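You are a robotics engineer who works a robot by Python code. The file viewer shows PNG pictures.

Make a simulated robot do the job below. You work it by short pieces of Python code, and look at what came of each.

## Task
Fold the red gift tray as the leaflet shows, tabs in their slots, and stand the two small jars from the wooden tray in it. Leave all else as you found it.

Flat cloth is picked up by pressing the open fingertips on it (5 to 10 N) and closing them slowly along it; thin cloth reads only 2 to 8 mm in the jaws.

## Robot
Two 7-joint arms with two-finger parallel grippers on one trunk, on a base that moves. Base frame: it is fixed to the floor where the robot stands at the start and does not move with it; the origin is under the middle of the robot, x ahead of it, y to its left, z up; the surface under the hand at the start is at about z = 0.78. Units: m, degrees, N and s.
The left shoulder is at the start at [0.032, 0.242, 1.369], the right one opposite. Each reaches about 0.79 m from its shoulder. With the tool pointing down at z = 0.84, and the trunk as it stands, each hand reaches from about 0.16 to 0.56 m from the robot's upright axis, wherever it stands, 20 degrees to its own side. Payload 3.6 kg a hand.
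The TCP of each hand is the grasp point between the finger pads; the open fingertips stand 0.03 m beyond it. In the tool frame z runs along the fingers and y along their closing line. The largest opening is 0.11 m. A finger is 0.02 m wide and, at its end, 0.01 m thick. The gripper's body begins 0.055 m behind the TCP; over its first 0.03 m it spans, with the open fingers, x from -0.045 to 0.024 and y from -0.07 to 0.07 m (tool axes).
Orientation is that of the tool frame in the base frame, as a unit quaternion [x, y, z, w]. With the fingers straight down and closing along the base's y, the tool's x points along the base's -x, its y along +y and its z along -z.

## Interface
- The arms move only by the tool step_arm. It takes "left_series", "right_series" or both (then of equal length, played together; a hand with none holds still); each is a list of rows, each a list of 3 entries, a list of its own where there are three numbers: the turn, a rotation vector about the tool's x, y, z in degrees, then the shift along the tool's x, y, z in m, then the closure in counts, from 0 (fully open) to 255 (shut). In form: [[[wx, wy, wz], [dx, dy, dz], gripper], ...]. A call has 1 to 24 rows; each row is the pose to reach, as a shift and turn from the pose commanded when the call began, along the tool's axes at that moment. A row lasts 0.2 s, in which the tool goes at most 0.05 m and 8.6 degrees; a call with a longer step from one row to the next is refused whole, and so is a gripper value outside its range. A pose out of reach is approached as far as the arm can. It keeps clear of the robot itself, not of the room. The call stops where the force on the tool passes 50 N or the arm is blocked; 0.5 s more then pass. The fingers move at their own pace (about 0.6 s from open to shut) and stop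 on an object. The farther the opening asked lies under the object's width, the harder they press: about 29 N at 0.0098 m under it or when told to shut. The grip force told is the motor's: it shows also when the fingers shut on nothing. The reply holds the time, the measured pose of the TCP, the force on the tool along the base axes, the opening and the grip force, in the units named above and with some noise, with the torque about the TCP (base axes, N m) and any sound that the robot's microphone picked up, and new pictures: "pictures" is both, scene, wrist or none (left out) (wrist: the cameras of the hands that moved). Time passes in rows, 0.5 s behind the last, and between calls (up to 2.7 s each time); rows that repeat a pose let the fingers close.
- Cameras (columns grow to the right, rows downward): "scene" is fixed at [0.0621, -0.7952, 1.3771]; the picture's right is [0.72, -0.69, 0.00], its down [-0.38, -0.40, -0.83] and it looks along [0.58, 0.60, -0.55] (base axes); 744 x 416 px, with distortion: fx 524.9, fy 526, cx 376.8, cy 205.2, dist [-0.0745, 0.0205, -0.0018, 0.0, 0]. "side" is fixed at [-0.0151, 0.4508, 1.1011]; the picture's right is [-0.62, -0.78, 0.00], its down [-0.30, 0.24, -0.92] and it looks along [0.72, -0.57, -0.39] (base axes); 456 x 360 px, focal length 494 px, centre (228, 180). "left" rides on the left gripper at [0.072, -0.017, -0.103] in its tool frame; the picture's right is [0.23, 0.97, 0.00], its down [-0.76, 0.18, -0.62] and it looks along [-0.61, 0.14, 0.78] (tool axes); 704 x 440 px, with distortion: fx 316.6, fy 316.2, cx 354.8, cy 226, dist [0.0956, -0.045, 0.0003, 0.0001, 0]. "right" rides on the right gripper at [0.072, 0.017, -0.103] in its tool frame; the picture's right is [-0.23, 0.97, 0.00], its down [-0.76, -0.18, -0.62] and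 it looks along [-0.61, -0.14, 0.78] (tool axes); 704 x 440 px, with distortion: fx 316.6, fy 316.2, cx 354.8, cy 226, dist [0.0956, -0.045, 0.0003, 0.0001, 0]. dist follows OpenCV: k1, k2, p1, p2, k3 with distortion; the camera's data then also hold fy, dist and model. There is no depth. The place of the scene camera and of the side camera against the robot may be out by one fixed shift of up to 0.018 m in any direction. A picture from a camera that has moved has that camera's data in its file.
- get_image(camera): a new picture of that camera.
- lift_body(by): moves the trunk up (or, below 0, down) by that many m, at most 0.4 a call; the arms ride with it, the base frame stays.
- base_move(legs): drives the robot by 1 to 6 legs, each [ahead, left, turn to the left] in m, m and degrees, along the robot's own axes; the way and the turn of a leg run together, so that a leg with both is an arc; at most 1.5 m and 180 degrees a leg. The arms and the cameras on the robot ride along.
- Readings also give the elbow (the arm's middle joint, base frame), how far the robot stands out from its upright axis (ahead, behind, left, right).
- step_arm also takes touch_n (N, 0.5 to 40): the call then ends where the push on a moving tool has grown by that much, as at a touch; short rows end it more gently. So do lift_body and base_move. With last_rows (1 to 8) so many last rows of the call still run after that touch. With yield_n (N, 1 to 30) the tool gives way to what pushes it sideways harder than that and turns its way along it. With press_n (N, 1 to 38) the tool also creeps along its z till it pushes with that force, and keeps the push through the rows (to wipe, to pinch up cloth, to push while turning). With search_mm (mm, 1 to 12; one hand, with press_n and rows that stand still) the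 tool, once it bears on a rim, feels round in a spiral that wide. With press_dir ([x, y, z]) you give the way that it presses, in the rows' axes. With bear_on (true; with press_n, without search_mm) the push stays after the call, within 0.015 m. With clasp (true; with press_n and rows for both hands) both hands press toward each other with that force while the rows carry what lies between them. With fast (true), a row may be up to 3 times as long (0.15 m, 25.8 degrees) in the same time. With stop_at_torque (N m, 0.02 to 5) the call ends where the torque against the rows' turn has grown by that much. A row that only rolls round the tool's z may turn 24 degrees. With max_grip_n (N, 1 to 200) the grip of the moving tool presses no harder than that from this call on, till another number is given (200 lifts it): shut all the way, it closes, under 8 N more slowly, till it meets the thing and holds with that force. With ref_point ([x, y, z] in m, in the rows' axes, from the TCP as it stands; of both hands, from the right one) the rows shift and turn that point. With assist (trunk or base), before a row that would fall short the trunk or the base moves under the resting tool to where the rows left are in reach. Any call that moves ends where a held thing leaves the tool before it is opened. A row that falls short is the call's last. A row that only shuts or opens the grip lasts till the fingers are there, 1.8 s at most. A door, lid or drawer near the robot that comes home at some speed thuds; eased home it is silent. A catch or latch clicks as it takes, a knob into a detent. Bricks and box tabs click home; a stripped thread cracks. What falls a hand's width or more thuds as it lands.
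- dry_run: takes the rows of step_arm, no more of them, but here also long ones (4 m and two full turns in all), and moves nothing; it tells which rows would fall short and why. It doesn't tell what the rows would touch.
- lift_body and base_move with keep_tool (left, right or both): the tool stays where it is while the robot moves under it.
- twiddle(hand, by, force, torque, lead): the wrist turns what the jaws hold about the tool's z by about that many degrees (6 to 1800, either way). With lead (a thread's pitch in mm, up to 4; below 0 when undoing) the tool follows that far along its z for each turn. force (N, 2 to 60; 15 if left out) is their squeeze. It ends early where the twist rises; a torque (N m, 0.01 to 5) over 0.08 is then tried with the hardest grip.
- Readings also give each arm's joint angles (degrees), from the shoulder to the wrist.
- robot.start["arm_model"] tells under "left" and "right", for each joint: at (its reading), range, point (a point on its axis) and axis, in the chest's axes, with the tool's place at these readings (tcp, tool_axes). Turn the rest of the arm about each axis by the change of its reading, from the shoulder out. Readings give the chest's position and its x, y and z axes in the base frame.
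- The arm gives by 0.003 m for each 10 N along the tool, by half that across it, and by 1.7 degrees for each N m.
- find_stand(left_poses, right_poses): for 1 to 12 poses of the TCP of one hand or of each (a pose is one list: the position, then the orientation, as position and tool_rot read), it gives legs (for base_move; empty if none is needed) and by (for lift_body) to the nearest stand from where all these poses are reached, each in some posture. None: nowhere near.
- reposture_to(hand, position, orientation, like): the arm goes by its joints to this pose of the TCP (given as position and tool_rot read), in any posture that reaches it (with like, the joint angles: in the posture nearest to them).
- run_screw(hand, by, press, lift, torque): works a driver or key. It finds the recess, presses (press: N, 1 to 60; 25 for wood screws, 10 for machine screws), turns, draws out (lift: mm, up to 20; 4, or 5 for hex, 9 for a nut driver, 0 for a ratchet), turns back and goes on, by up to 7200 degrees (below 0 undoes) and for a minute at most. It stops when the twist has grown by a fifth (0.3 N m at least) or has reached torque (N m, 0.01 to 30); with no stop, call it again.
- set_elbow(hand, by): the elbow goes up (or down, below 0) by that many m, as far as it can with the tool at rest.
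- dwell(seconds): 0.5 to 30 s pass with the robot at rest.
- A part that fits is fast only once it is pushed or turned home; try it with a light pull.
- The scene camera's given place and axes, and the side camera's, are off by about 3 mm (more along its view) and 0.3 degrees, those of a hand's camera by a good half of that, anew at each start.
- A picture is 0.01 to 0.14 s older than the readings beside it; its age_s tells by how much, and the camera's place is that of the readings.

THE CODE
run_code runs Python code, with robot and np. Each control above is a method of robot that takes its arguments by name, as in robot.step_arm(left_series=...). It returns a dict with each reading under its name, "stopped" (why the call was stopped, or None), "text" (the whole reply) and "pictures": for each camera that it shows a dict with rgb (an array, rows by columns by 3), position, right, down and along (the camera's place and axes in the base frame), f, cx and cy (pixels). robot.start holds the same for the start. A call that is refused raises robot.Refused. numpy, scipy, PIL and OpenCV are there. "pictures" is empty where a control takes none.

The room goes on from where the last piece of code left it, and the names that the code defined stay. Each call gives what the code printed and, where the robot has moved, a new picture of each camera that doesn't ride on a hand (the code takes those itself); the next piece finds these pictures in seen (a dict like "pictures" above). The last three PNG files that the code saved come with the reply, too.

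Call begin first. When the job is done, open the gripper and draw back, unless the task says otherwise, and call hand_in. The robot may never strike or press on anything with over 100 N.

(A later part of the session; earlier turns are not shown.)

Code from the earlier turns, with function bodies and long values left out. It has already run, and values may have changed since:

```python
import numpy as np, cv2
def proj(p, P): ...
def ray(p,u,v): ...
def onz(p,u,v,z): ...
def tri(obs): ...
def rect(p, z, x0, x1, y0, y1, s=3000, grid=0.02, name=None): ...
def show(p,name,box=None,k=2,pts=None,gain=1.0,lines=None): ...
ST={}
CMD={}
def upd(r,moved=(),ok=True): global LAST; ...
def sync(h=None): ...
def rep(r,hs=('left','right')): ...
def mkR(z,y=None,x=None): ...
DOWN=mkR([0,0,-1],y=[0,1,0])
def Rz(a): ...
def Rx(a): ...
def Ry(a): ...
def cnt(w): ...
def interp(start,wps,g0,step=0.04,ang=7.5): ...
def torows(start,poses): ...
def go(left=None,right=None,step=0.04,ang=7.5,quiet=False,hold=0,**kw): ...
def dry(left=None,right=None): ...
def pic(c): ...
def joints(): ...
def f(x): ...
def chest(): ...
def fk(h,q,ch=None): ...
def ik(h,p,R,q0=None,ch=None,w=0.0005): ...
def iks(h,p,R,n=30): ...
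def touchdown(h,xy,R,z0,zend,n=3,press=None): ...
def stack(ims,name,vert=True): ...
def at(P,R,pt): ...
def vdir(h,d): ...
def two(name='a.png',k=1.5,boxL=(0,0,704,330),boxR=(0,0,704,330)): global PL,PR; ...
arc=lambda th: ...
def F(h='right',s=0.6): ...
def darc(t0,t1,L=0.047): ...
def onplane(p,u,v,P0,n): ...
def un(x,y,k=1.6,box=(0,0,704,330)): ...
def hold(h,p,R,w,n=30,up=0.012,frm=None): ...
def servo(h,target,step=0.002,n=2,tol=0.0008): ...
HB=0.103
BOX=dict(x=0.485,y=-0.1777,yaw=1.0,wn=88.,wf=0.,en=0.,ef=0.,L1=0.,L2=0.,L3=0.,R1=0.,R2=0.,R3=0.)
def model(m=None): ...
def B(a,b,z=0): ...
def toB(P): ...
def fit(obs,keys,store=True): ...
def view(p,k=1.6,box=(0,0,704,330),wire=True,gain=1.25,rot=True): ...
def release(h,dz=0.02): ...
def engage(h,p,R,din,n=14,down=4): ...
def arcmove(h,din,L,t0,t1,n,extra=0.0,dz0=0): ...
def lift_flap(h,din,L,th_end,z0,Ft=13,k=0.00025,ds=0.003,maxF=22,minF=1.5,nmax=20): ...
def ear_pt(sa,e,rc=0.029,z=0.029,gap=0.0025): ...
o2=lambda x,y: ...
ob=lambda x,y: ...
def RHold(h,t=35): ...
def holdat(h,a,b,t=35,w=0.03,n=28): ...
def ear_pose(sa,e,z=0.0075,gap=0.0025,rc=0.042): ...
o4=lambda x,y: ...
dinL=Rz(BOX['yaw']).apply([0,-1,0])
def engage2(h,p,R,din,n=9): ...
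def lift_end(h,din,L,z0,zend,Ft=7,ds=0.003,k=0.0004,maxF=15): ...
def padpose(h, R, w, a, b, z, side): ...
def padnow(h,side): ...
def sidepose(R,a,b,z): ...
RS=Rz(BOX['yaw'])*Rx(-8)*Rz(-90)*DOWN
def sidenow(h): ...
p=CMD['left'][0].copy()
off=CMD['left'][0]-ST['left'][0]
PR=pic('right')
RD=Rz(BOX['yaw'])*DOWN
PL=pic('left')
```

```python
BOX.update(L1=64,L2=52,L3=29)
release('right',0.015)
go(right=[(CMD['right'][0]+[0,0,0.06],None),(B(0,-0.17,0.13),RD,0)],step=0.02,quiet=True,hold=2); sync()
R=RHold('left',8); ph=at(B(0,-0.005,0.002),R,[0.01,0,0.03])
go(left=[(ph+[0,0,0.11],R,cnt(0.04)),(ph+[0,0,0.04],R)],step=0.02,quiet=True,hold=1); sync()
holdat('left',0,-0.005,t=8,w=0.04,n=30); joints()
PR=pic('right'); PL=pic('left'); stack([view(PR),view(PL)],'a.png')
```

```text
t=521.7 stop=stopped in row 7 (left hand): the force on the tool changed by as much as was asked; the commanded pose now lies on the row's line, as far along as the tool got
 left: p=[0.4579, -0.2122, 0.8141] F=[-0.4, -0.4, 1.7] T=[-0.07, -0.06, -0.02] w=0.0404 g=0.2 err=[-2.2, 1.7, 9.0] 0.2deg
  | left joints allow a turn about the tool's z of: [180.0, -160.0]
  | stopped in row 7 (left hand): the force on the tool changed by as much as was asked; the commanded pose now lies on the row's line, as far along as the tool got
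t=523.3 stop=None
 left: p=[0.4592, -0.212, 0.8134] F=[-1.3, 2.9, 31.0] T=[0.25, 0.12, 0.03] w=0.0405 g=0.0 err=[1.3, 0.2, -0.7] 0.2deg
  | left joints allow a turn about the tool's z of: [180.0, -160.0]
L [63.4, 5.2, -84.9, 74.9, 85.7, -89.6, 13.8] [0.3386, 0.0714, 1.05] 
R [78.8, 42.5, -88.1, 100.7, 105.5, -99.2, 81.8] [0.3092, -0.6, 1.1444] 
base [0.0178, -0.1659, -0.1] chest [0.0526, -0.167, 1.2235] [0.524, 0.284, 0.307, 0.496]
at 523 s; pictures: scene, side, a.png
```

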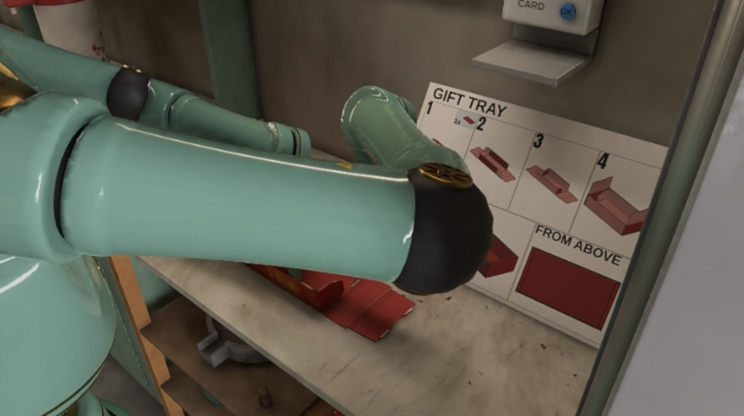

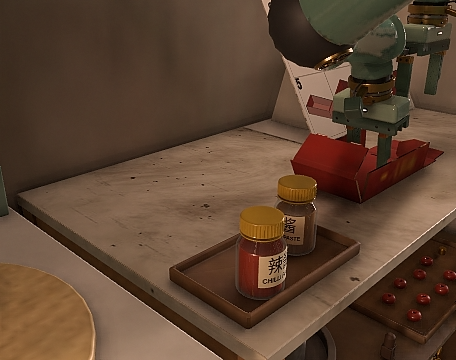

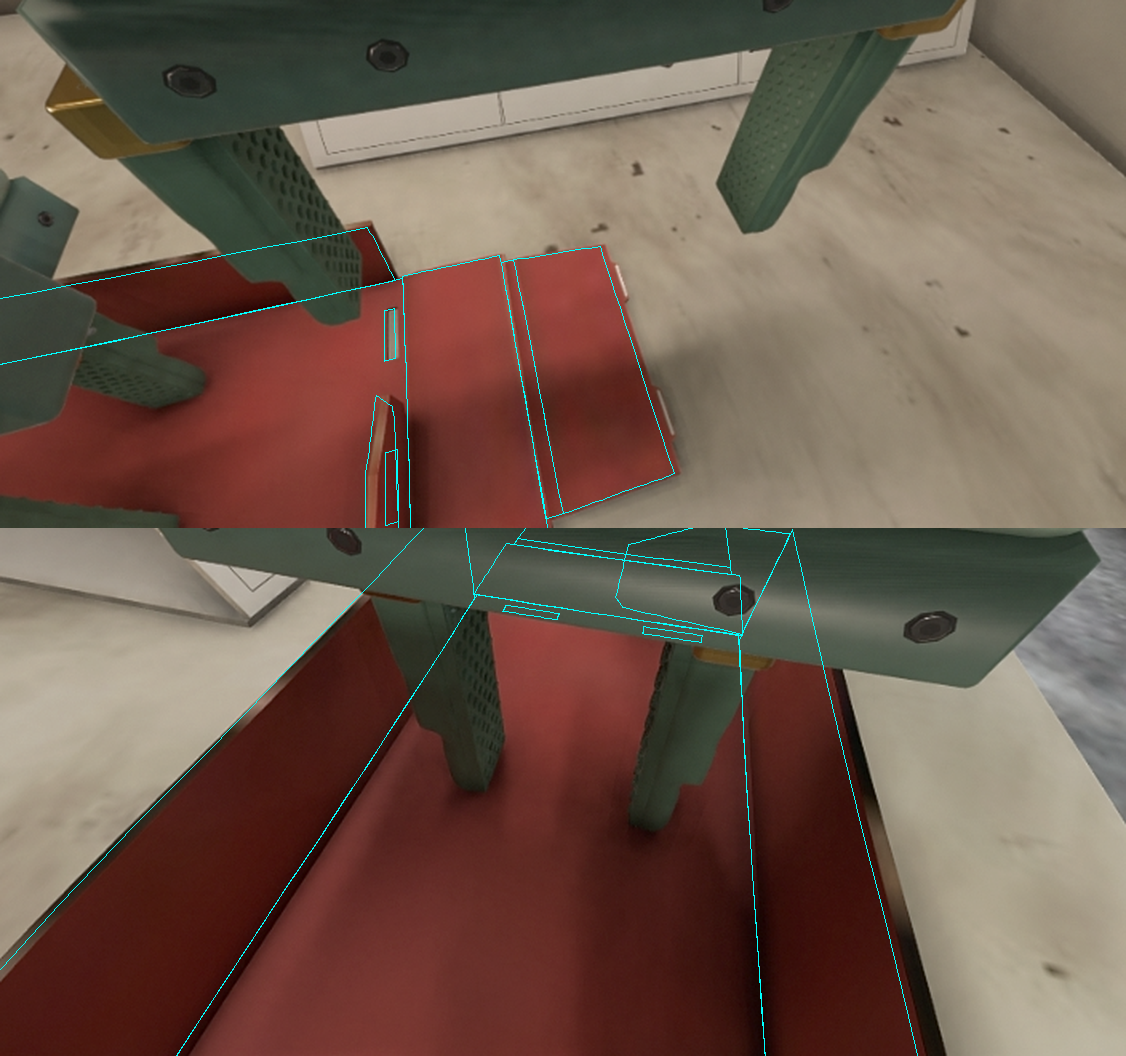

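```python
WN=0.06; RR3=Rz(BOX['yaw'])*Rx(3.2)*DOWN
dinR=Rz(BOX['yaw']).apply([0,1,0])
pl=at(B(0.0,-0.2075,0),RR3,[0,-WN/2,0.03])
go(right=[(pl+[0,0,0.06],RR3,cnt(WN))],step=0.02,quiet=True,hold=2)
engage2('right',pl,RR3,dinR,n=10); print(padnow('right',-1))
z0=ST['right'][0][2]
ok=lift_end('right',dinR,0.097,z0,0.05,Ft=7.5,k=0.0005)
PR=pic('right'); view(PR,wire=True).save('a.png')
```

```text
t=530.0 stop=stopped in row 9 (right hand): the force on the tool changed by as much as was asked; the commanded pose now lies on the row's line, as far along as the tool got
 right: p=[0.4834, -0.3819, 0.8128] F=[0.7, 0.6, 1.4] T=[-0.03, -0.03, 0.0] w=0.0602 g=0.0 err=[-0.9, 0.2, 7.5] 0.2deg
  | right joints allow a turn about the tool's z of: [100.0, -240.0]
  | stopped in row 9 (right hand): the force on the tool changed by as much as was asked; the commanded pose now lies on the row's line, as far along as the tool got
  right [0.4834, -0.3816, 0.8126] F [-0.4, -0.1, 3.5] T [-0.14, -0.01, -0.04] w 0.0602 | other F [-1.6, 2.5, 30.3]
  right [0.4835, -0.3763, 0.8113] F [2.0, -10.9, 2.6] T [-0.44, -0.03, 0.03] w 0.0622 | other F [-2.4, 4.5, 30.9]
[ 1.94818018e-03 -2.04448657e-01 -9.51212687e-05]
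3  right [0.4819, -0.3773, 0.8141] F [-0.7, -9.6, 0.6] T [-0.28, 0.02, -0.07] w 0.062 | other F [-2.6, 5.4, 31.5]
6  right [0.4813, -0.3763, 0.8174] F [-0.2, -9.7, 0.1] T [-0.3, -0.01, -0.04] w 0.062 | other F [-2.4, 4.2, 30.8]
9  right [0.4829, -0.3777, 0.8203] F [1.1, -6.9, 0.9] T [-0.24, -0.03, -0.01] w 0.0617 | other F [-1.6, 4.5, 30.8]
12  right [0.4808, -0.3762, 0.8236] F [3.4, -8.6, 1.1] T [-0.27, -0.03, 0.06] w 0.0616 | other F [-2.8, 4.8, 31.2]
15  right [0.4818, -0.3757, 0.8261] F [0.5, -7.3, 0.7] T [-0.26, -0.03, -0.03] w 0.0615 | other F [-1.9, 4.5, 31.2]
18  right [0.4821, -0.3743, 0.8307] F [-0.1, -6.7, 0.8] T [-0.26, -0.02, -0.04] w 0.0617 | other F [-1.9, 4.1, 30.7]
22  right [0.4826, -0.3755, 0.8329] F [0.4, -7.7, 0.9] T [-0.24, -0.02, -0.03] w 0.0616 | other F [-1.9, 4.4, 31.4]
25  right [0.4822, -0.3737, 0.836] F [0.9, -6.4, -0.4] T [-0.27, -0.04, -0.02] w 0.0615 | other F [-1.5, 4.6, 30.5]
28  right [0.4824, -0.3724, 0.8381] F [1.1, -5.1, 0.7] T [-0.28, 0.01, -0.02] w 0.0615 | other F [-2.1, 5.4, 31.1]
30  right [0.4819, -0.371, 0.842] F [-0.2, -5.5, 1.5] T [-0.21, 0.0, -0.06] w 0.0615 | other F [-1.1, 4.1, 30.9]
34  right [0.4806, -0.3675, 0.845] F [1.7, -6.1, 1.7] T [-0.18, -0.05, 0.02] w 0.0614 | other F [-2.4, 4.8, 31.5]
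37  right [0.481, -0.3631, 0.8471] F [1.4, -6.0, 2.1] T [-0.17, -0.08, -0.02] w 0.0612 | other F [-2.0, 4.9, 30.0]
39  right [0.481, -0.3611, 0.8515] F [1.1, -4.6, 2.1] T [-0.2, -0.04, 0.03] w 0.0611 | other F [-2.0, 3.9, 30.4]
43  right [0.4815, -0.3584, 0.8551] F [0.6, -2.8, 1.0] T [-0.16, -0.03, -0.04] w 0.0608 | other F [-1.9, 4.0, 31.2]
47  right [0.4792, -0.3553, 0.8582] F [0.6, -2.4, 0.7] T [-0.11, -0.06, 0.02] w 0.0607 | other F [-1.9, 4.3, 31.3]
50  right [0.4788, -0.3499, 0.8595] F [0.9, -2.7, 1.9] T [-0.07, -0.01, -0.04] w 0.0607 | other F [-1.2, 4.7, 30.1]
51  right [0.4779, -0.3474, 0.8621] F [0.6, -2.4, 2.0] T [-0.12, -0.02, 0.0] w 0.0605 | other F [-1.5, 4.6, 31.2]
at 556 s; pictures: scene, side, a.png
```

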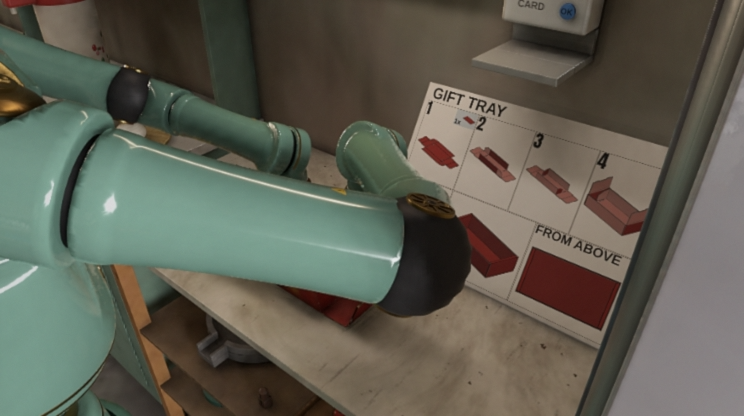

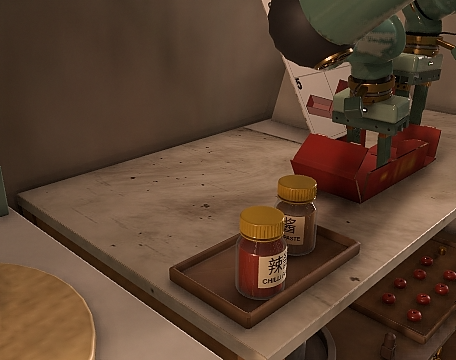

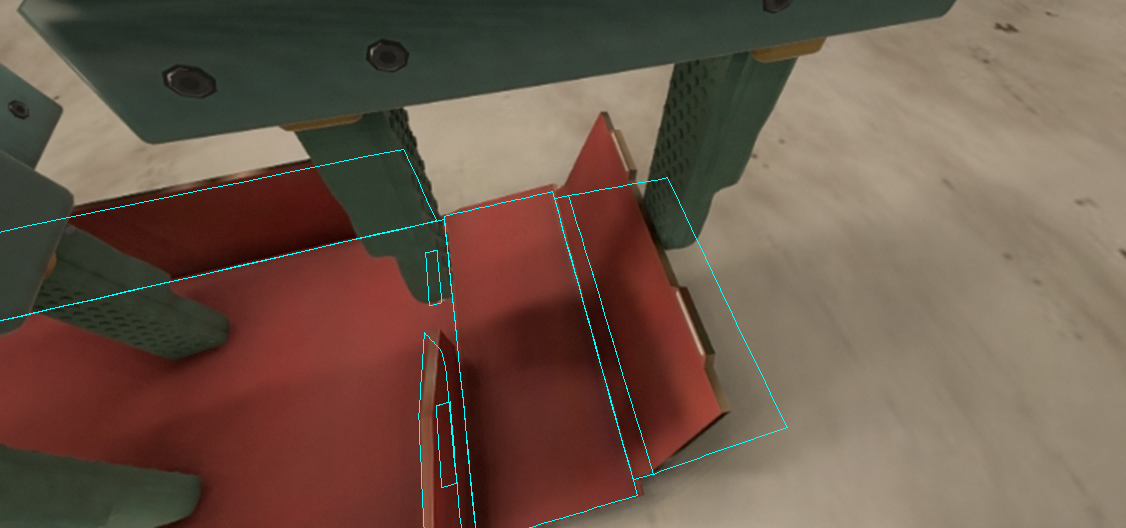

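```python
q=padnow('right',-1); print(q)
rad=np.hypot(q[1]+HB,q[2]); a0=np.degrees(np.arctan2(q[2],-(q[1]+HB))); print(rad,a0)
R=CMD['right'][1]; off=CMD['right'][0]-ST['right'][0]
def arcR(t,r): return padpose('right',R,WN,0.0,-HB-r*np.cos(np.radians(t)),r*np.sin(np.radians(t)),-1)+off
go(right=[(arcR(a0+d,rad-0.0001*d),None) for d in np.arange(2,21,2)],step=0.004,quiet=True); F(); print(padnow('right',-1))
PR=pic('right'); view(PR,wire=True).save('a.png')
```

```text
[ 0.00020657 -0.17383219  0.05039578]
0.08693062016439021 35.431140257781294
  right [0.475, -0.3239, 0.8807] F [0.7, -0.4, 0.2] T [-0.06, -0.03, -0.01] w 0.0607 | other F [-1.3, 3.1, 31.3]
[ 0.00047203 -0.15019546  0.06893694]
at 559 s; pictures: scene, side, a.png
```

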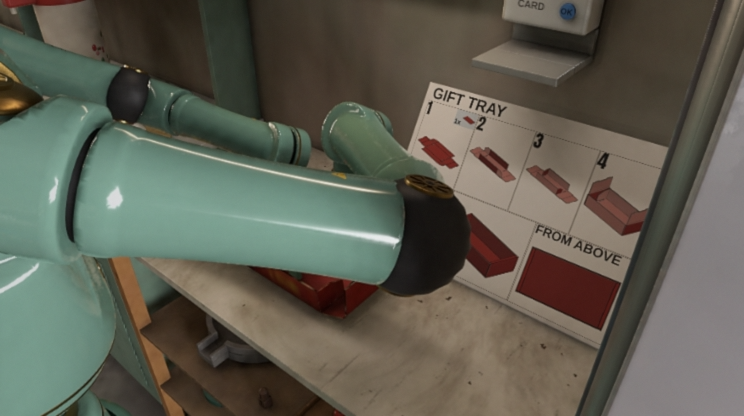

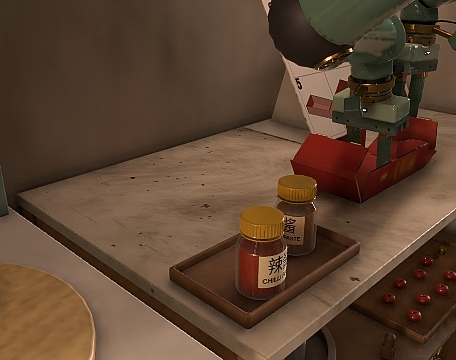

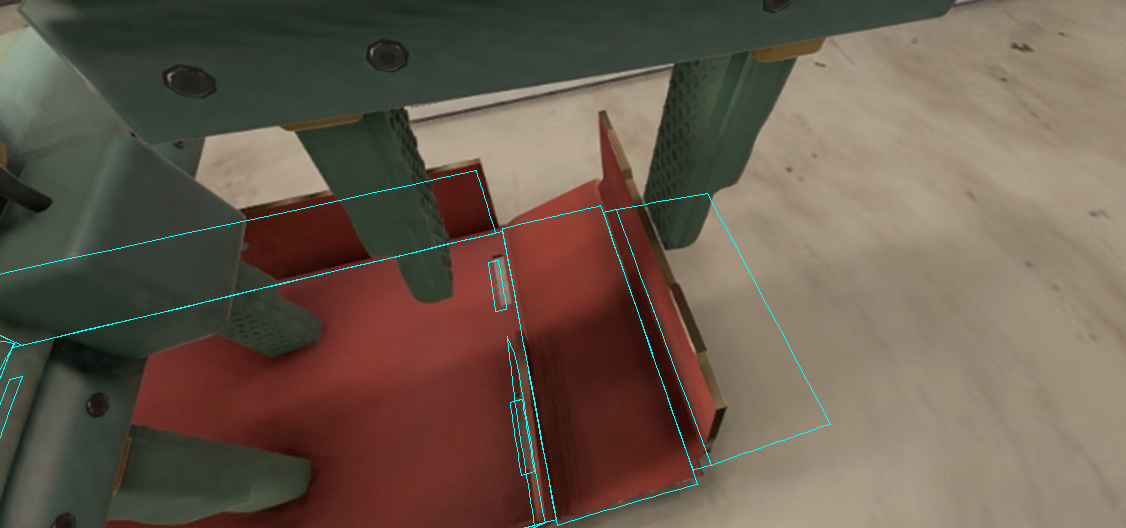

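```python
go(right=[(arcR(a0+d,rad-0.0001*d),None) for d in np.arange(22,35,2)],step=0.004,touch_n=5,quiet=True); F(); print(padnow('right',-1))
PA=pic('right')
go(right=[(padpose('right',R,WN,0.0,b,z,-1)+off,None) for b,z in ((-0.16,0.062),(-0.175,0.058),(-0.195,0.058))],step=0.005,quiet=True); F()
PR=pic('right'); stack([view(PA,wire=False),view(PR,wire=False)],'a.png')
```

```text
right [0.4712, -0.3056, 0.8913] F [-0.4, 0.2, 0.7] T [0.0, -0.02, -0.04] w 0.0601 | other F [-0.1, 3.5, 30.3]
[-0.00095813 -0.13118851  0.07949485]
  right [0.481, -0.3667, 0.8698] F [-0.4, 0.9, 0.4] T [0.01, 0.01, -0.03] w 0.0601 | other F [-0.9, 3.3, 29.9]
at 565 s; pictures: scene, side, a.png
```

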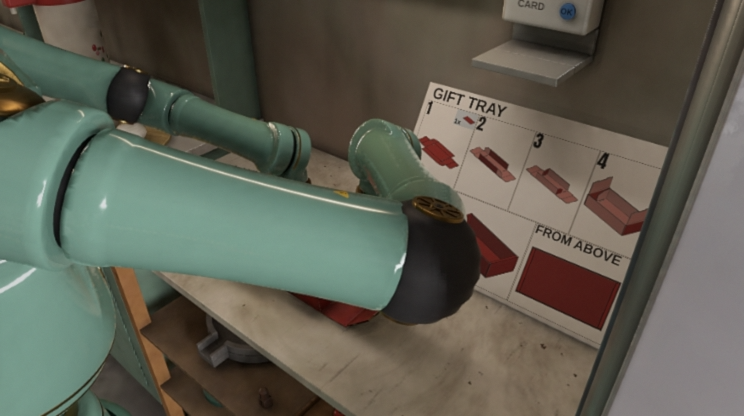

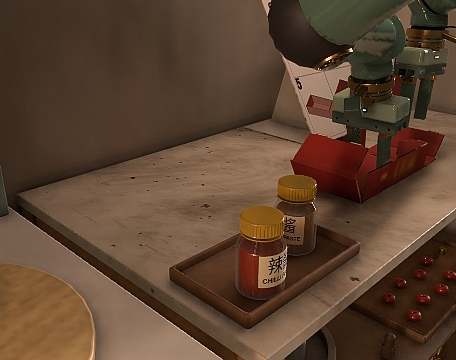

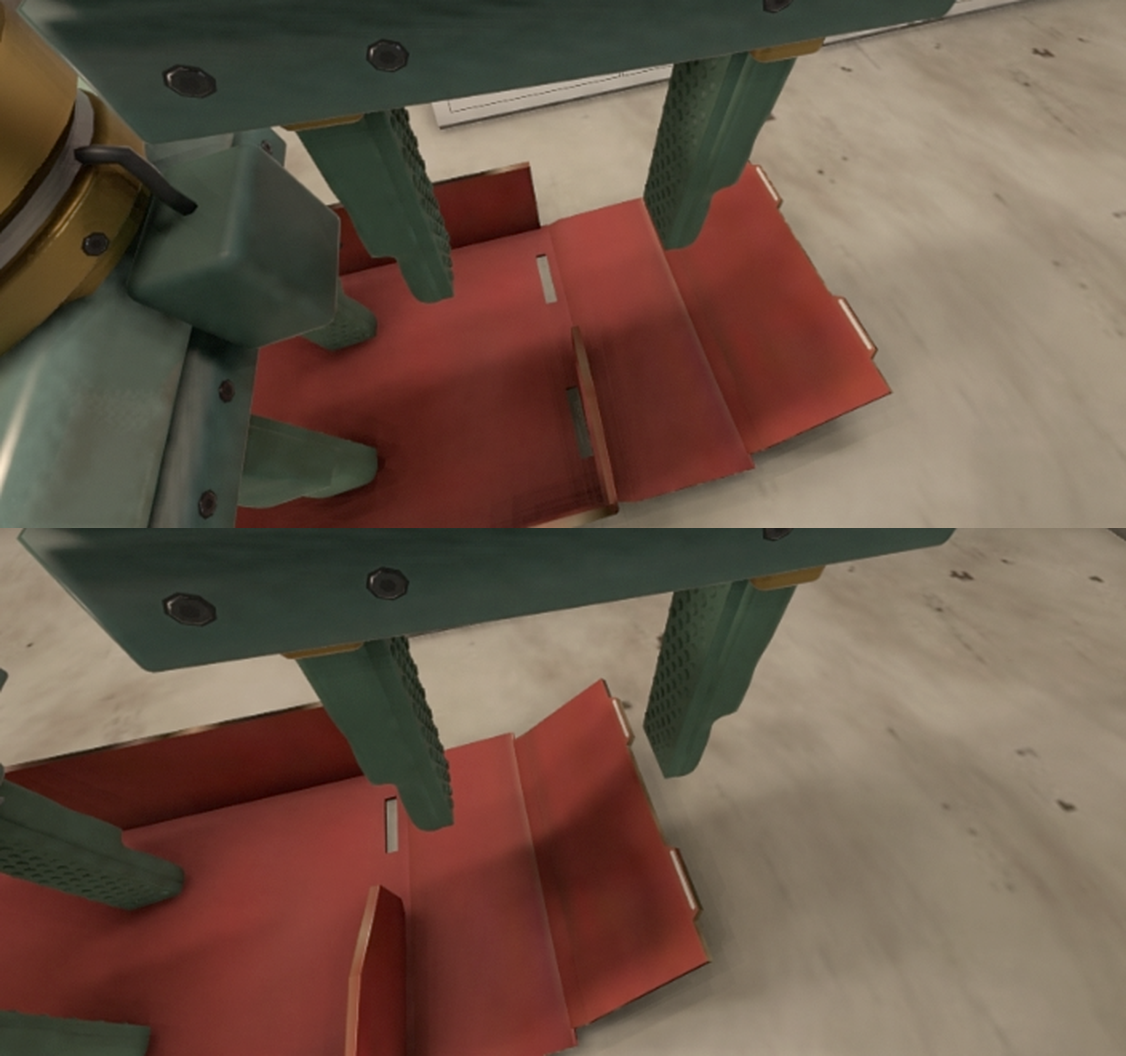

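```python
BOX.update(R1=4,R2=20,R3=10)
fit([(PR,'sfRoi',ob(385,799)),(PR,'sfRoo',ob(396,797)),(PR,'sfRii',ob(386,853)),(PR,'sfRio',ob(398,850))],['x','y'])
fit([(PR,'R1f1',ob(513,733)),(PR,'R1n1',ob(577,1046)),(PR,'R3f1',ob(601,680)),(PR,'R3n1',ob(707,961))],['R1','R2','R3'])
P,_=model(); print([ (k,np.round(toB(P[k]),4)) for k in ('R1n1','R2n1','R3n1')])
sync('right')
RSR=Rz(BOX['yaw'])*Rx(6)*Rz(90)*DOWN
p0=sidepose(RSR,0.0,-0.205,0.006)
go(right=[(CMD['right'][0]+[0,0,0.02],None),(p0+[0,0,0.07],RSR,cnt(0.035))],step=0.02,quiet=True,hold=1); sync('right')
go(right=[(p0+[0,0,0.012],RSR)],step=0.01,quiet=True,hold=1)
servo('right',p0,step=0.003); F(); print(sidenow('right')); joints()
off=CMD['right'][0]-ST['right'][0]
go(right=[(sidepose(RSR,0,-0.18,0.006)+off,None),(sidepose(RSR,0,-0.165,0.0055)+off,None)],step=0.002,touch_n=7); F(); print(sidenow('right'))
PR=pic('right'); PL=pic('left'); stack([view(PR,wire=False),view(PL,wire=False)],'a.png')
```

```text
{'x': 0.4607, 'y': -0.2042} res [-0.0, -0.4, -0.2, 0.1, 0.2, 0.1, 0.0, 0.2]
{'R1': 2.8314, 'R2': 36.1467, 'R3': -0.0024} res [0.9, -1.2, 1.2, 4.1, 0.1, -0.9, 0.4, 1.6]
[('R1n1', array([-0.0575, -0.1514,  0.0044])), ('R2n1', array([-0.0535, -0.1565,  0.0085])), ('R3n1', array([-0.051 , -0.1915,  0.0368]))]
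  right [0.4889, -0.4198, 0.8141] F [0.4, -0.1, 0.4] T [-0.04, 0.0, -0.02] w 0.0351 | other F [-1.8, 2.9, 29.8]
[-2.000e-04 -2.045e-01  5.300e-03]
L [63.4, 5.2, -84.9, 74.9, 85.7, -89.6, 13.8] [0.3386, 0.0714, 1.05] 
R [60.3, 44.7, -76.7, 87.9, 95.0, -86.7, -30.2] [0.2736, -0.6104, 1.0795] 
base [0.0178, -0.1659, -0.1] chest [0.053, -0.1671, 1.2235] [0.536, 0.284, 0.307, 0.513]
t=577.5 stop=None
 right: p=[0.4841, -0.3804, 0.8138] F=[0.0, -1.2, 0.7] T=[0.05, 0.0, -0.03] w=0.0352 g=0.0 err=[1.4, 0.7, 1.0] 0.3deg
  | right joints allow a turn about the tool's z of: [190.0, -140.0]
  right [0.484, -0.3803, 0.8136] F [0.2, -0.6, 0.3] T [0.01, 0.02, -0.07] w 0.0352 | other F [-2.0, 3.9, 30.0]
[ 1.000e-04 -1.646e-01  4.800e-03]
at 578 s; pictures: scene, side, a.png
```

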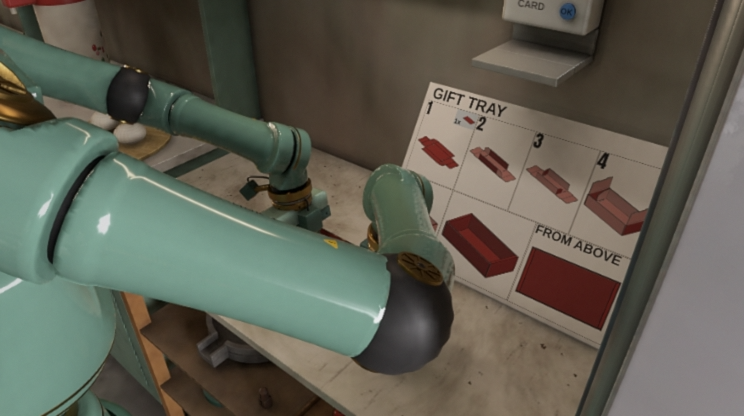

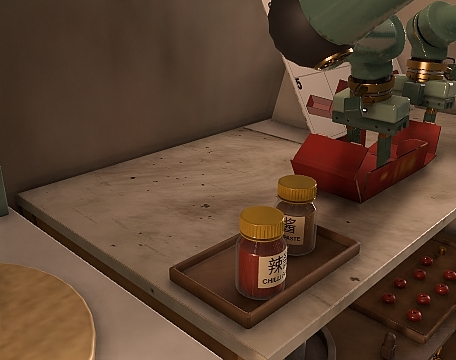

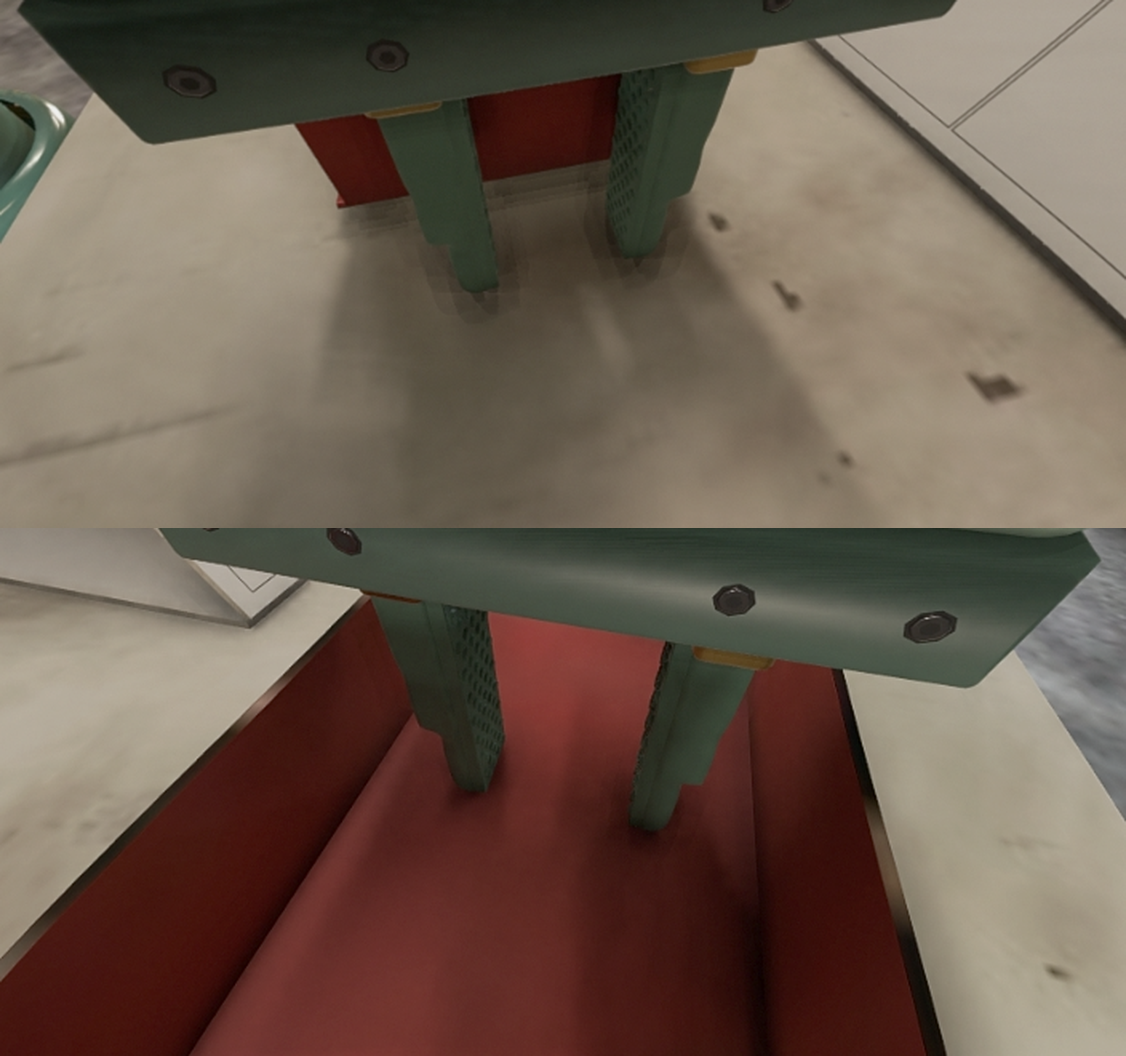

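```python
go(right=[(CMD['right'][0]+dinR*0.006+[0,0,-0.001],None)],step=0.002,quiet=True)
go(right=[(None,None)],hold=7,press_n=8,press_dir=vdir('right',dinR),quiet=True); F(); print(sidenow('right'))
z0=ST['right'][0][2]-0.005
ok=lift_flap('right',dinR,0.053,44,z0,Ft=7,ds=0.0035,maxF=14,minF=1.0); print(sidenow('right'))
PR=pic('right'); view(PR,wire=False).save('a.png')
```

```text
right [0.482, -0.3681, 0.8132] F [-1.7, -7.7, 3.6] T [-0.05, -0.04, -0.04] w 0.0351 | other F [-0.9, 4.1, 30.4]
[-1.000e-04 -1.524e-01  4.300e-03]
9  right [0.4812, -0.3676, 0.8159] F [-0.2, -4.5, 1.7] T [0.03, 0.0, -0.01] w 0.0351 | other F [-1.1, 2.9, 30.3]
12  right [0.4803, -0.3647, 0.8196] F [1.4, -4.9, 1.3] T [-0.01, -0.01, -0.08] w 0.0354 | other F [-1.6, 3.4, 31.0]
16  right [0.4818, -0.364, 0.8225] F [0.4, -3.5, -0.1] T [-0.01, -0.03, -0.06] w 0.0352 | other F [-1.2, 3.0, 30.0]
19  right [0.481, -0.3612, 0.8263] F [-2.1, -3.1, 0.2] T [-0.01, -0.02, -0.01] w 0.0353 | other F [-1.1, 4.0, 30.6]
24  right [0.4791, -0.361, 0.8291] F [0.5, -3.5, 1.2] T [-0.02, -0.03, -0.06] w 0.0353 | other F [-1.2, 3.7, 31.0]
27  right [0.4792, -0.3551, 0.8315] F [-0.8, -4.2, 1.5] T [-0.06, -0.03, -0.06] w 0.0353 | other F [-1.7, 3.4, 29.8]
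30  right [0.4798, -0.3547, 0.8355] F [0.1, -3.6, 0.7] T [-0.07, 0.0, -0.05] w 0.0352 | other F [-0.1, 2.6, 30.2]
35  right [0.4799, -0.3514, 0.8374] F [0.0, -2.9, 0.8] T [-0.02, -0.01, -0.07] w 0.0353 | other F [0.3, 3.4, 31.3]
37  right [0.4794, -0.3473, 0.8386] F [-0.7, -2.9, -0.7] T [-0.05, -0.01, -0.03] w 0.0352 | other F [-0.9, 3.4, 30.9]
39  right [0.478, -0.3447, 0.8406] F [0.2, -2.2, -0.1] T [-0.01, 0.03, -0.04] w 0.0352 | other F [-1.1, 3.0, 30.7]
41  right [0.477, -0.3424, 0.8434] F [1.8, -1.3, -0.2] T [-0.01, -0.02, -0.04] w 0.0356 | other F [-0.3, 3.0, 31.0]
45  right [0.4762, -0.3381, 0.8442] F [0.7, -1.9, 0.2] T [-0.03, 0.0, -0.04] w 0.0351 | other F [-0.8, 3.7, 30.1]
47  right [0.4771, -0.3362, 0.846] F [-0.9, -1.4, 0.1] T [-0.09, 0.02, -0.01] w 0.0348 | other F [-0.9, 2.5, 30.3]
[-0.0009 -0.12    0.0372]
at 599 s; pictures: scene, side, a.png
```

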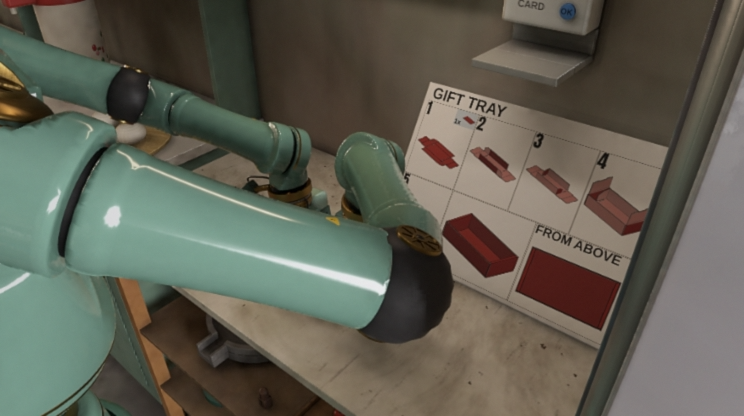

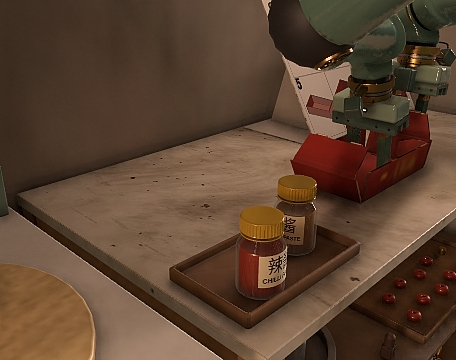

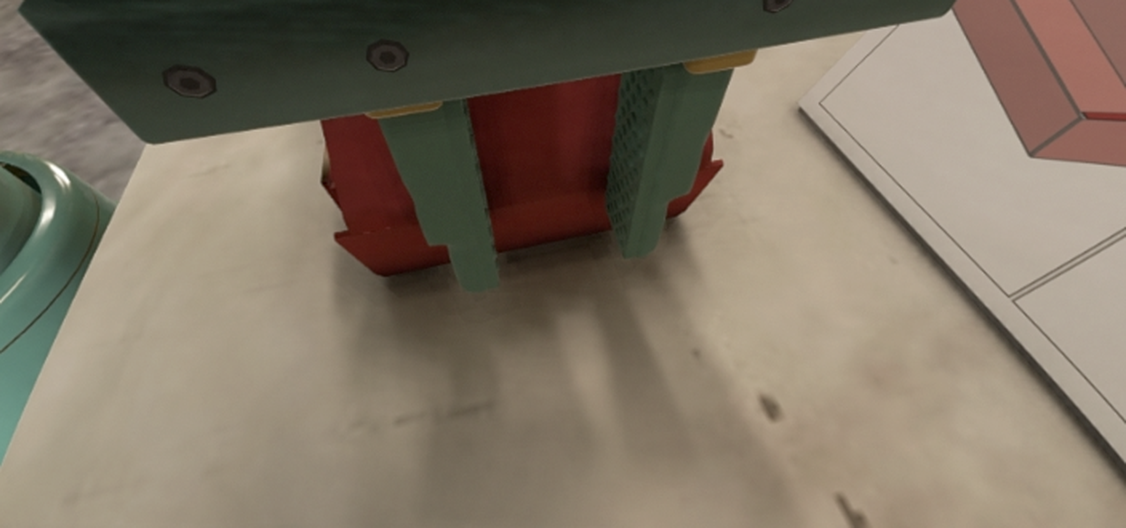

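```python
go(right=[(CMD['right'][0]+dinR*0.010+[0,0,-0.002],None)],step=0.002,touch_n=7,quiet=True); F(); print(sidenow('right'))
go(right=[(CMD['right'][0]+dinR*0.012,None)],step=0.001,touch_n=5,quiet=True); F(); print(sidenow('right'))
BOX['R1']=90
PA=pic('right'); a=view(PA)
go(right=[(CMD['right'][0]-dinR*0.042,None)],step=0.004,quiet=True); sync('right')
go(right=[(CMD['right'][0]-dinR*0.01+[0,0,0.08],None),(B(0.0,-0.15,0.16),RD,0)],step=0.02,quiet=True,hold=2); sync('right')
BOX.update(R1=62,R2=45,R3=10)
PR=pic('right'); stack([a,view(PR)],'a.png')
```

```text
right [0.4756, -0.3253, 0.8455] F [0.7, -1.4, 0.7] T [-0.01, -0.01, -0.03] w 0.0355 | other F [-0.3, 2.1, 30.7]
[-0.0009 -0.109   0.0367]
t=603.1 stop=stopped in row 9 (right hand): the force on the tool changed by as much as was asked; the commanded pose now lies on the row's line, as far along as the tool got
 right: p=[0.4745, -0.3215, 0.8448] F=[0.1, -2.7, 0.4] T=[-0.1, -0.01, -0.02] w=0.0352 g=0.1 err=[-0.7, -4.7, -0.3] 0.4deg
  | right joints allow a turn about the tool's z of: [180.0, -160.0]
  | stopped in row 9 (right hand): the force on the tool changed by as much as was asked; the commanded pose now lies on the row's line, as far along as the tool got
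  right [0.4746, -0.3203, 0.8453] F [0.6, -3.2, -0.3] T [-0.05, 0.01, -0.04] w 0.0352 | other F [-1.0, 2.3, 30.6]
[-0.0014 -0.1041  0.0364]
at 610 s; pictures: scene, side, a.png
```

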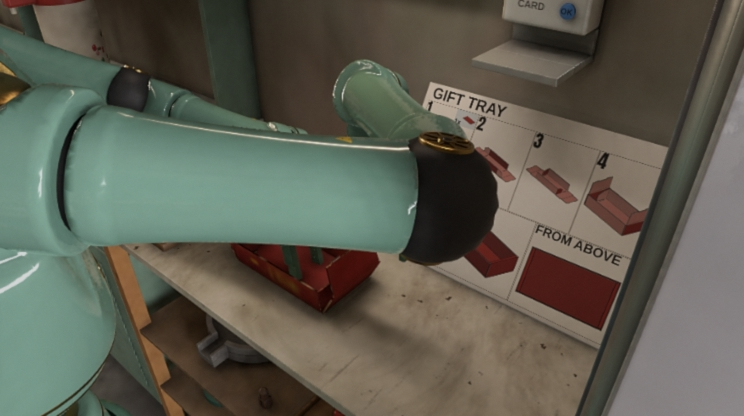

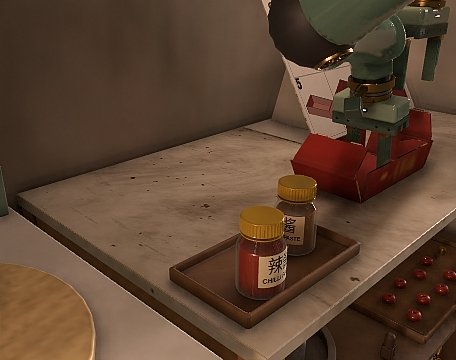

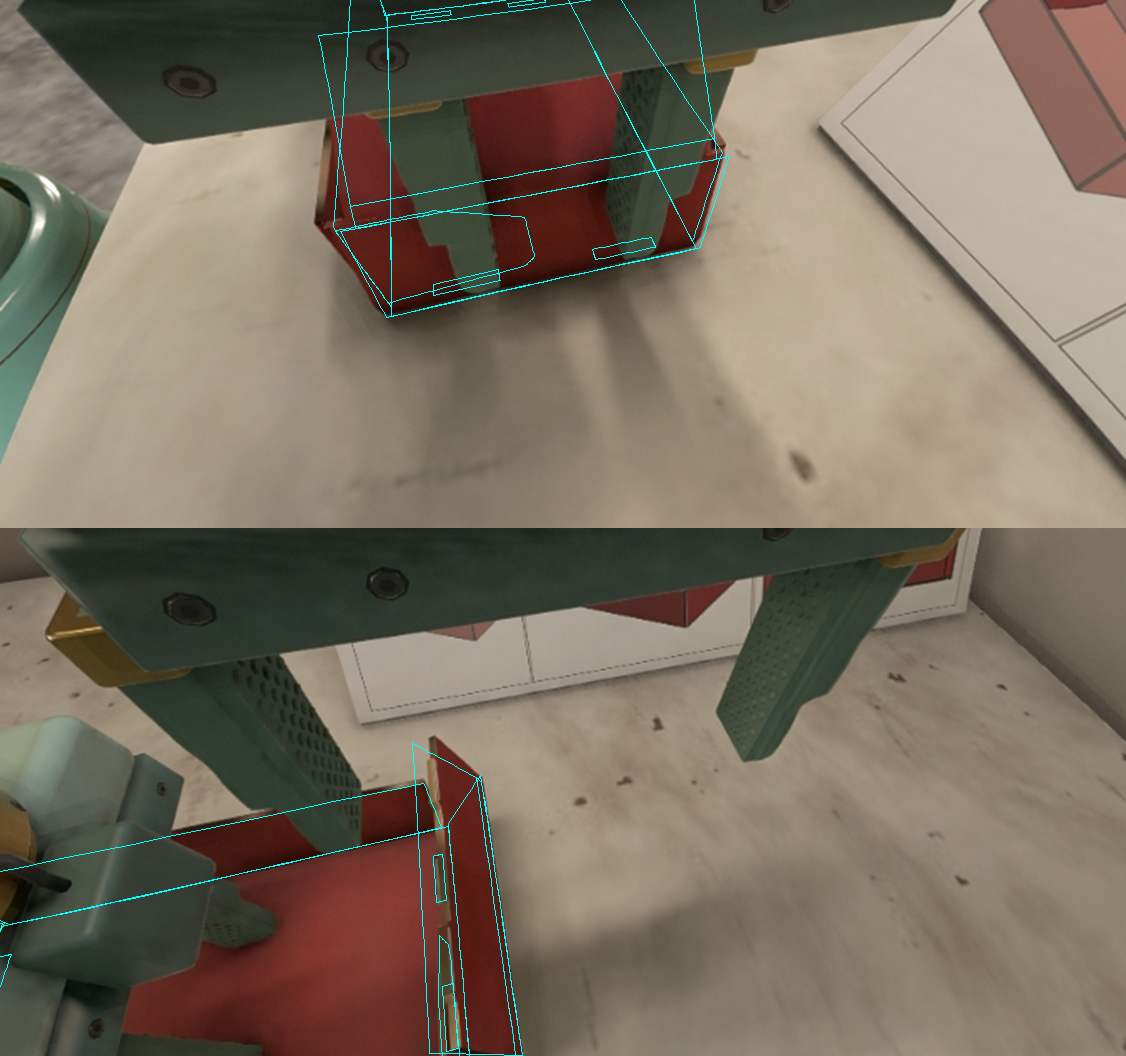

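```python
release('left',0.012)
holdat('left',0,0.033,t=8,w=0.04,n=28)
def roll_pose(sb,bi,zi,tilt,w,a=0.0):
    # inner pad's bottom edge at |b|=bi, height zi; hand leans outward by tilt
    R=Rz(BOX['yaw'])*Rx(-sb*tilt)*DOWN
    return at(B(a,sb*bi,zi),R,[0,-sb*w/2,0.03]),R,cnt(w)
sync('right')
p,R,g=roll_pose(-1,0.150,0.076,20,0.045); print(ik('right',p,R))
go(right=[(p+[0,0,0.05],R,g),(p+[0,0,0.008],R)],step=0.015,quiet=True,hold=1); servo('right',p,step=0.004); joints()
off=CMD['right'][0]-ST['right'][0]
def rp(sb,*a):
    p,R,g=roll_pose(sb,*a); return (p+off,R,g)
PA=pic('right')
go(right=[rp(-1,0.11,0.074,20,0.045),rp(-1,0.090,0.068,20,0.045)],step=0.003,touch_n=7); F(); print(padnow('right',1),padnow('right',-1))
PR=pic('right'); stack([view(PA),view(PR,wire=False)],'a.png')
```

```text
t=615.2 stop=stopped in row 7 (left hand): the force on the tool changed by as much as was asked; the commanded pose now lies on the row's line, as far along as the tool got
 left: p=[0.4574, -0.1773, 0.8141] F=[0.7, 0.3, 2.7] T=[0.02, 0.03, -0.01] w=0.0402 g=0.2 err=[0.3, -0.1, 9.0] 0.2deg
  | left joints allow a turn about the tool's z of: [180.0, -160.0]
  | stopped in row 7 (left hand): the force on the tool changed by as much as was asked; the commanded pose now lies on the row's line, as far along as the tool got
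t=616.8 stop=None
 left: p=[0.4575, -0.1775, 0.8136] F=[-4.6, 4.4, 27.7] T=[0.31, 0.22, 0.02] w=0.0407 g=0.2 err=[0.1, -0.2, -0.5] 0.1deg
  | left joints allow a turn about the tool's z of: [180.0, -160.0]
(array([ 68.,  49., -80.,  93., 111., -80.,  55.]), 0.0, 0.0, array([ 0.273, -0.626,  1.118]))
L [63.0, 11.4, -84.7, 81.0, 86.0, -90.4, 13.9] [0.3356, 0.1081, 1.049] 
R [67.8, 49.0, -79.8, 93.6, 110.4, -80.4, 55.1] [0.2718, -0.6273, 1.1158] 
base [0.0178, -0.1659, -0.1] chest [0.0531, -0.1671, 1.2226] [0.539, 0.284, 0.339, 0.529]
t=624.3 stop=None
 right: p=[0.4775, -0.3221, 0.8685] F=[0.7, -0.8, 0.9] T=[0.05, -0.01, -0.06] w=0.0451 g=0.5 err=[-0.1, 1.0, 0.0] 0.2deg
  | right joints allow a turn about the tool's z of: [110.0, -240.0]
  right [0.4775, -0.3225, 0.8686] F [0.6, 0.4, 0.9] T [0.05, -0.01, -0.07] w 0.0451 | other F [-3.9, 3.9, 26.7]
[ 0.00127888 -0.08804722  0.06809633] [ 0.00124817 -0.13043986  0.05270566]
at 625 s; pictures: scene, side, a.png
```

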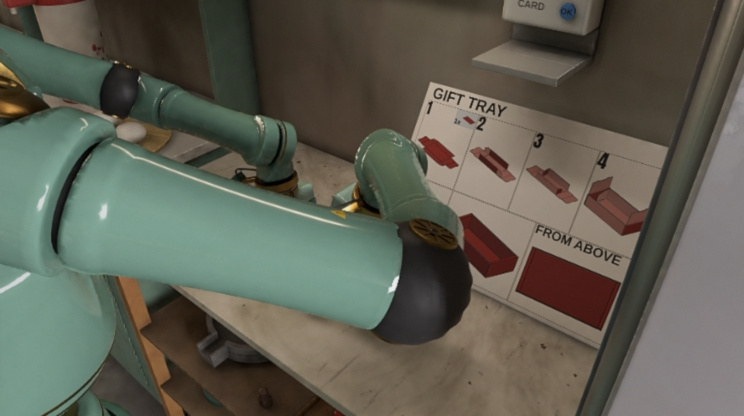

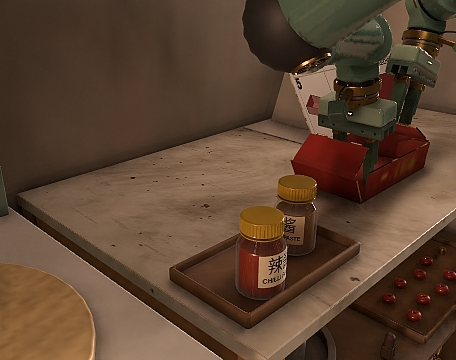

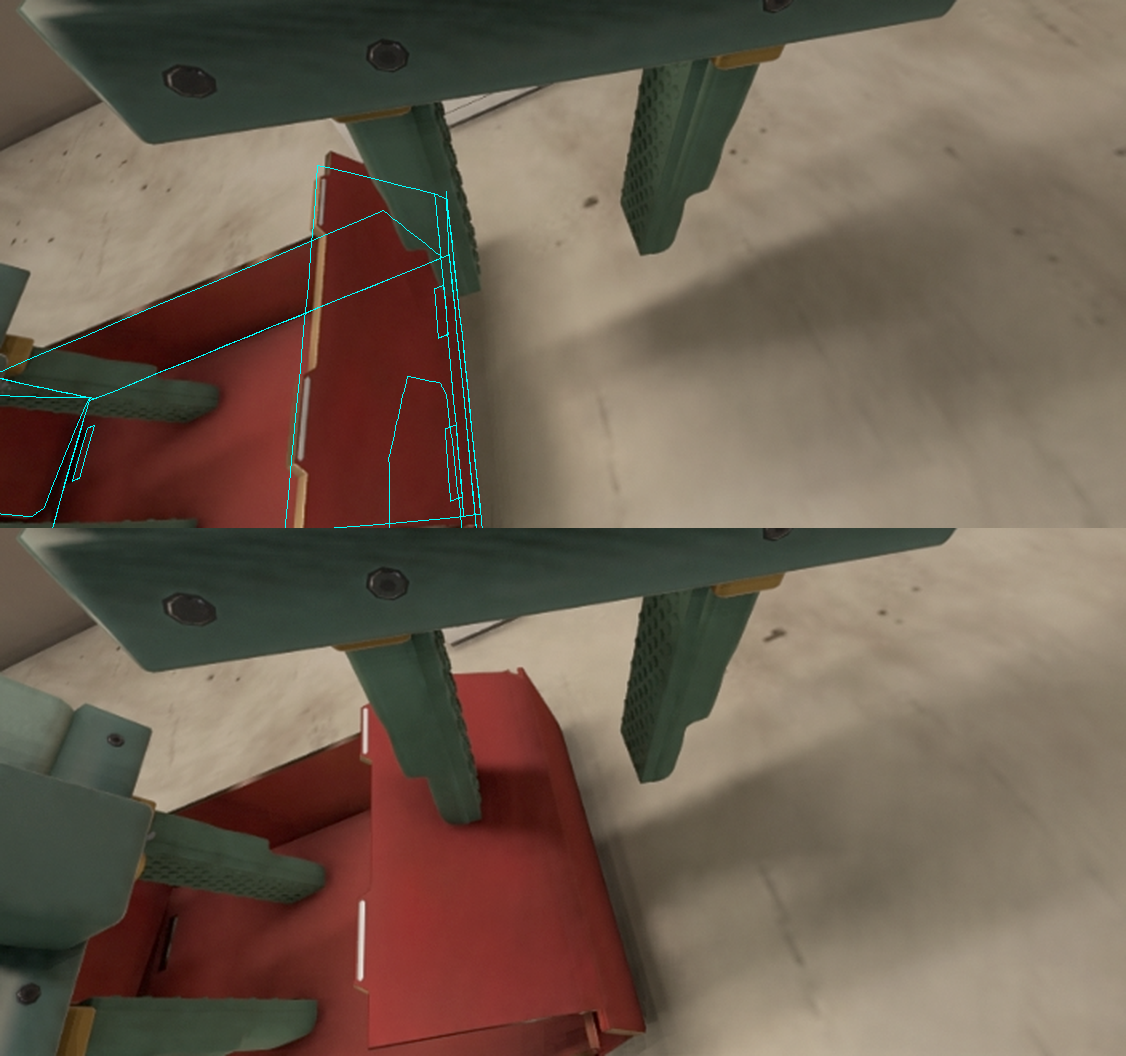

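```python
off=CMD['right'][0]-ST['right'][0]
r=go(right=[rp(-1,0.078,0.060,20,0.045),rp(-1,0.069,0.051,20,0.045),rp(-1,0.067,0.043,15,0.043)],step=0.002,ang=2,touch_n=8); F(); print(padnow('right',1),padnow('right',-1))
PR=pic('right'); PL=pic('left'); stack([view(PR,wire=False),view(PL,wire=False)],'a.png')
```

```text
t=629.0 stop=None
 right: p=[0.4732, -0.298, 0.8475] F=[-1.7, 0.4, 2.2] T=[0.06, 0.05, 0.03] w=0.0435 g=0.1 err=[-0.1, 1.5, 1.2] 0.2deg
  | right joints allow a turn about the tool's z of: [100.0, -240.0]
  right [0.4732, -0.298, 0.8475] F [0.0, -0.1, 2.3] T [0.09, 0.04, 0.02] w 0.0435 | other F [-0.8, 2.3, 27.7]
[-5.44994410e-05 -6.57697354e-02  4.42585174e-02] [ 1.03963885e-04 -1.07745151e-01  3.28440809e-02]
at 630 s; pictures: scene, side, a.png
```

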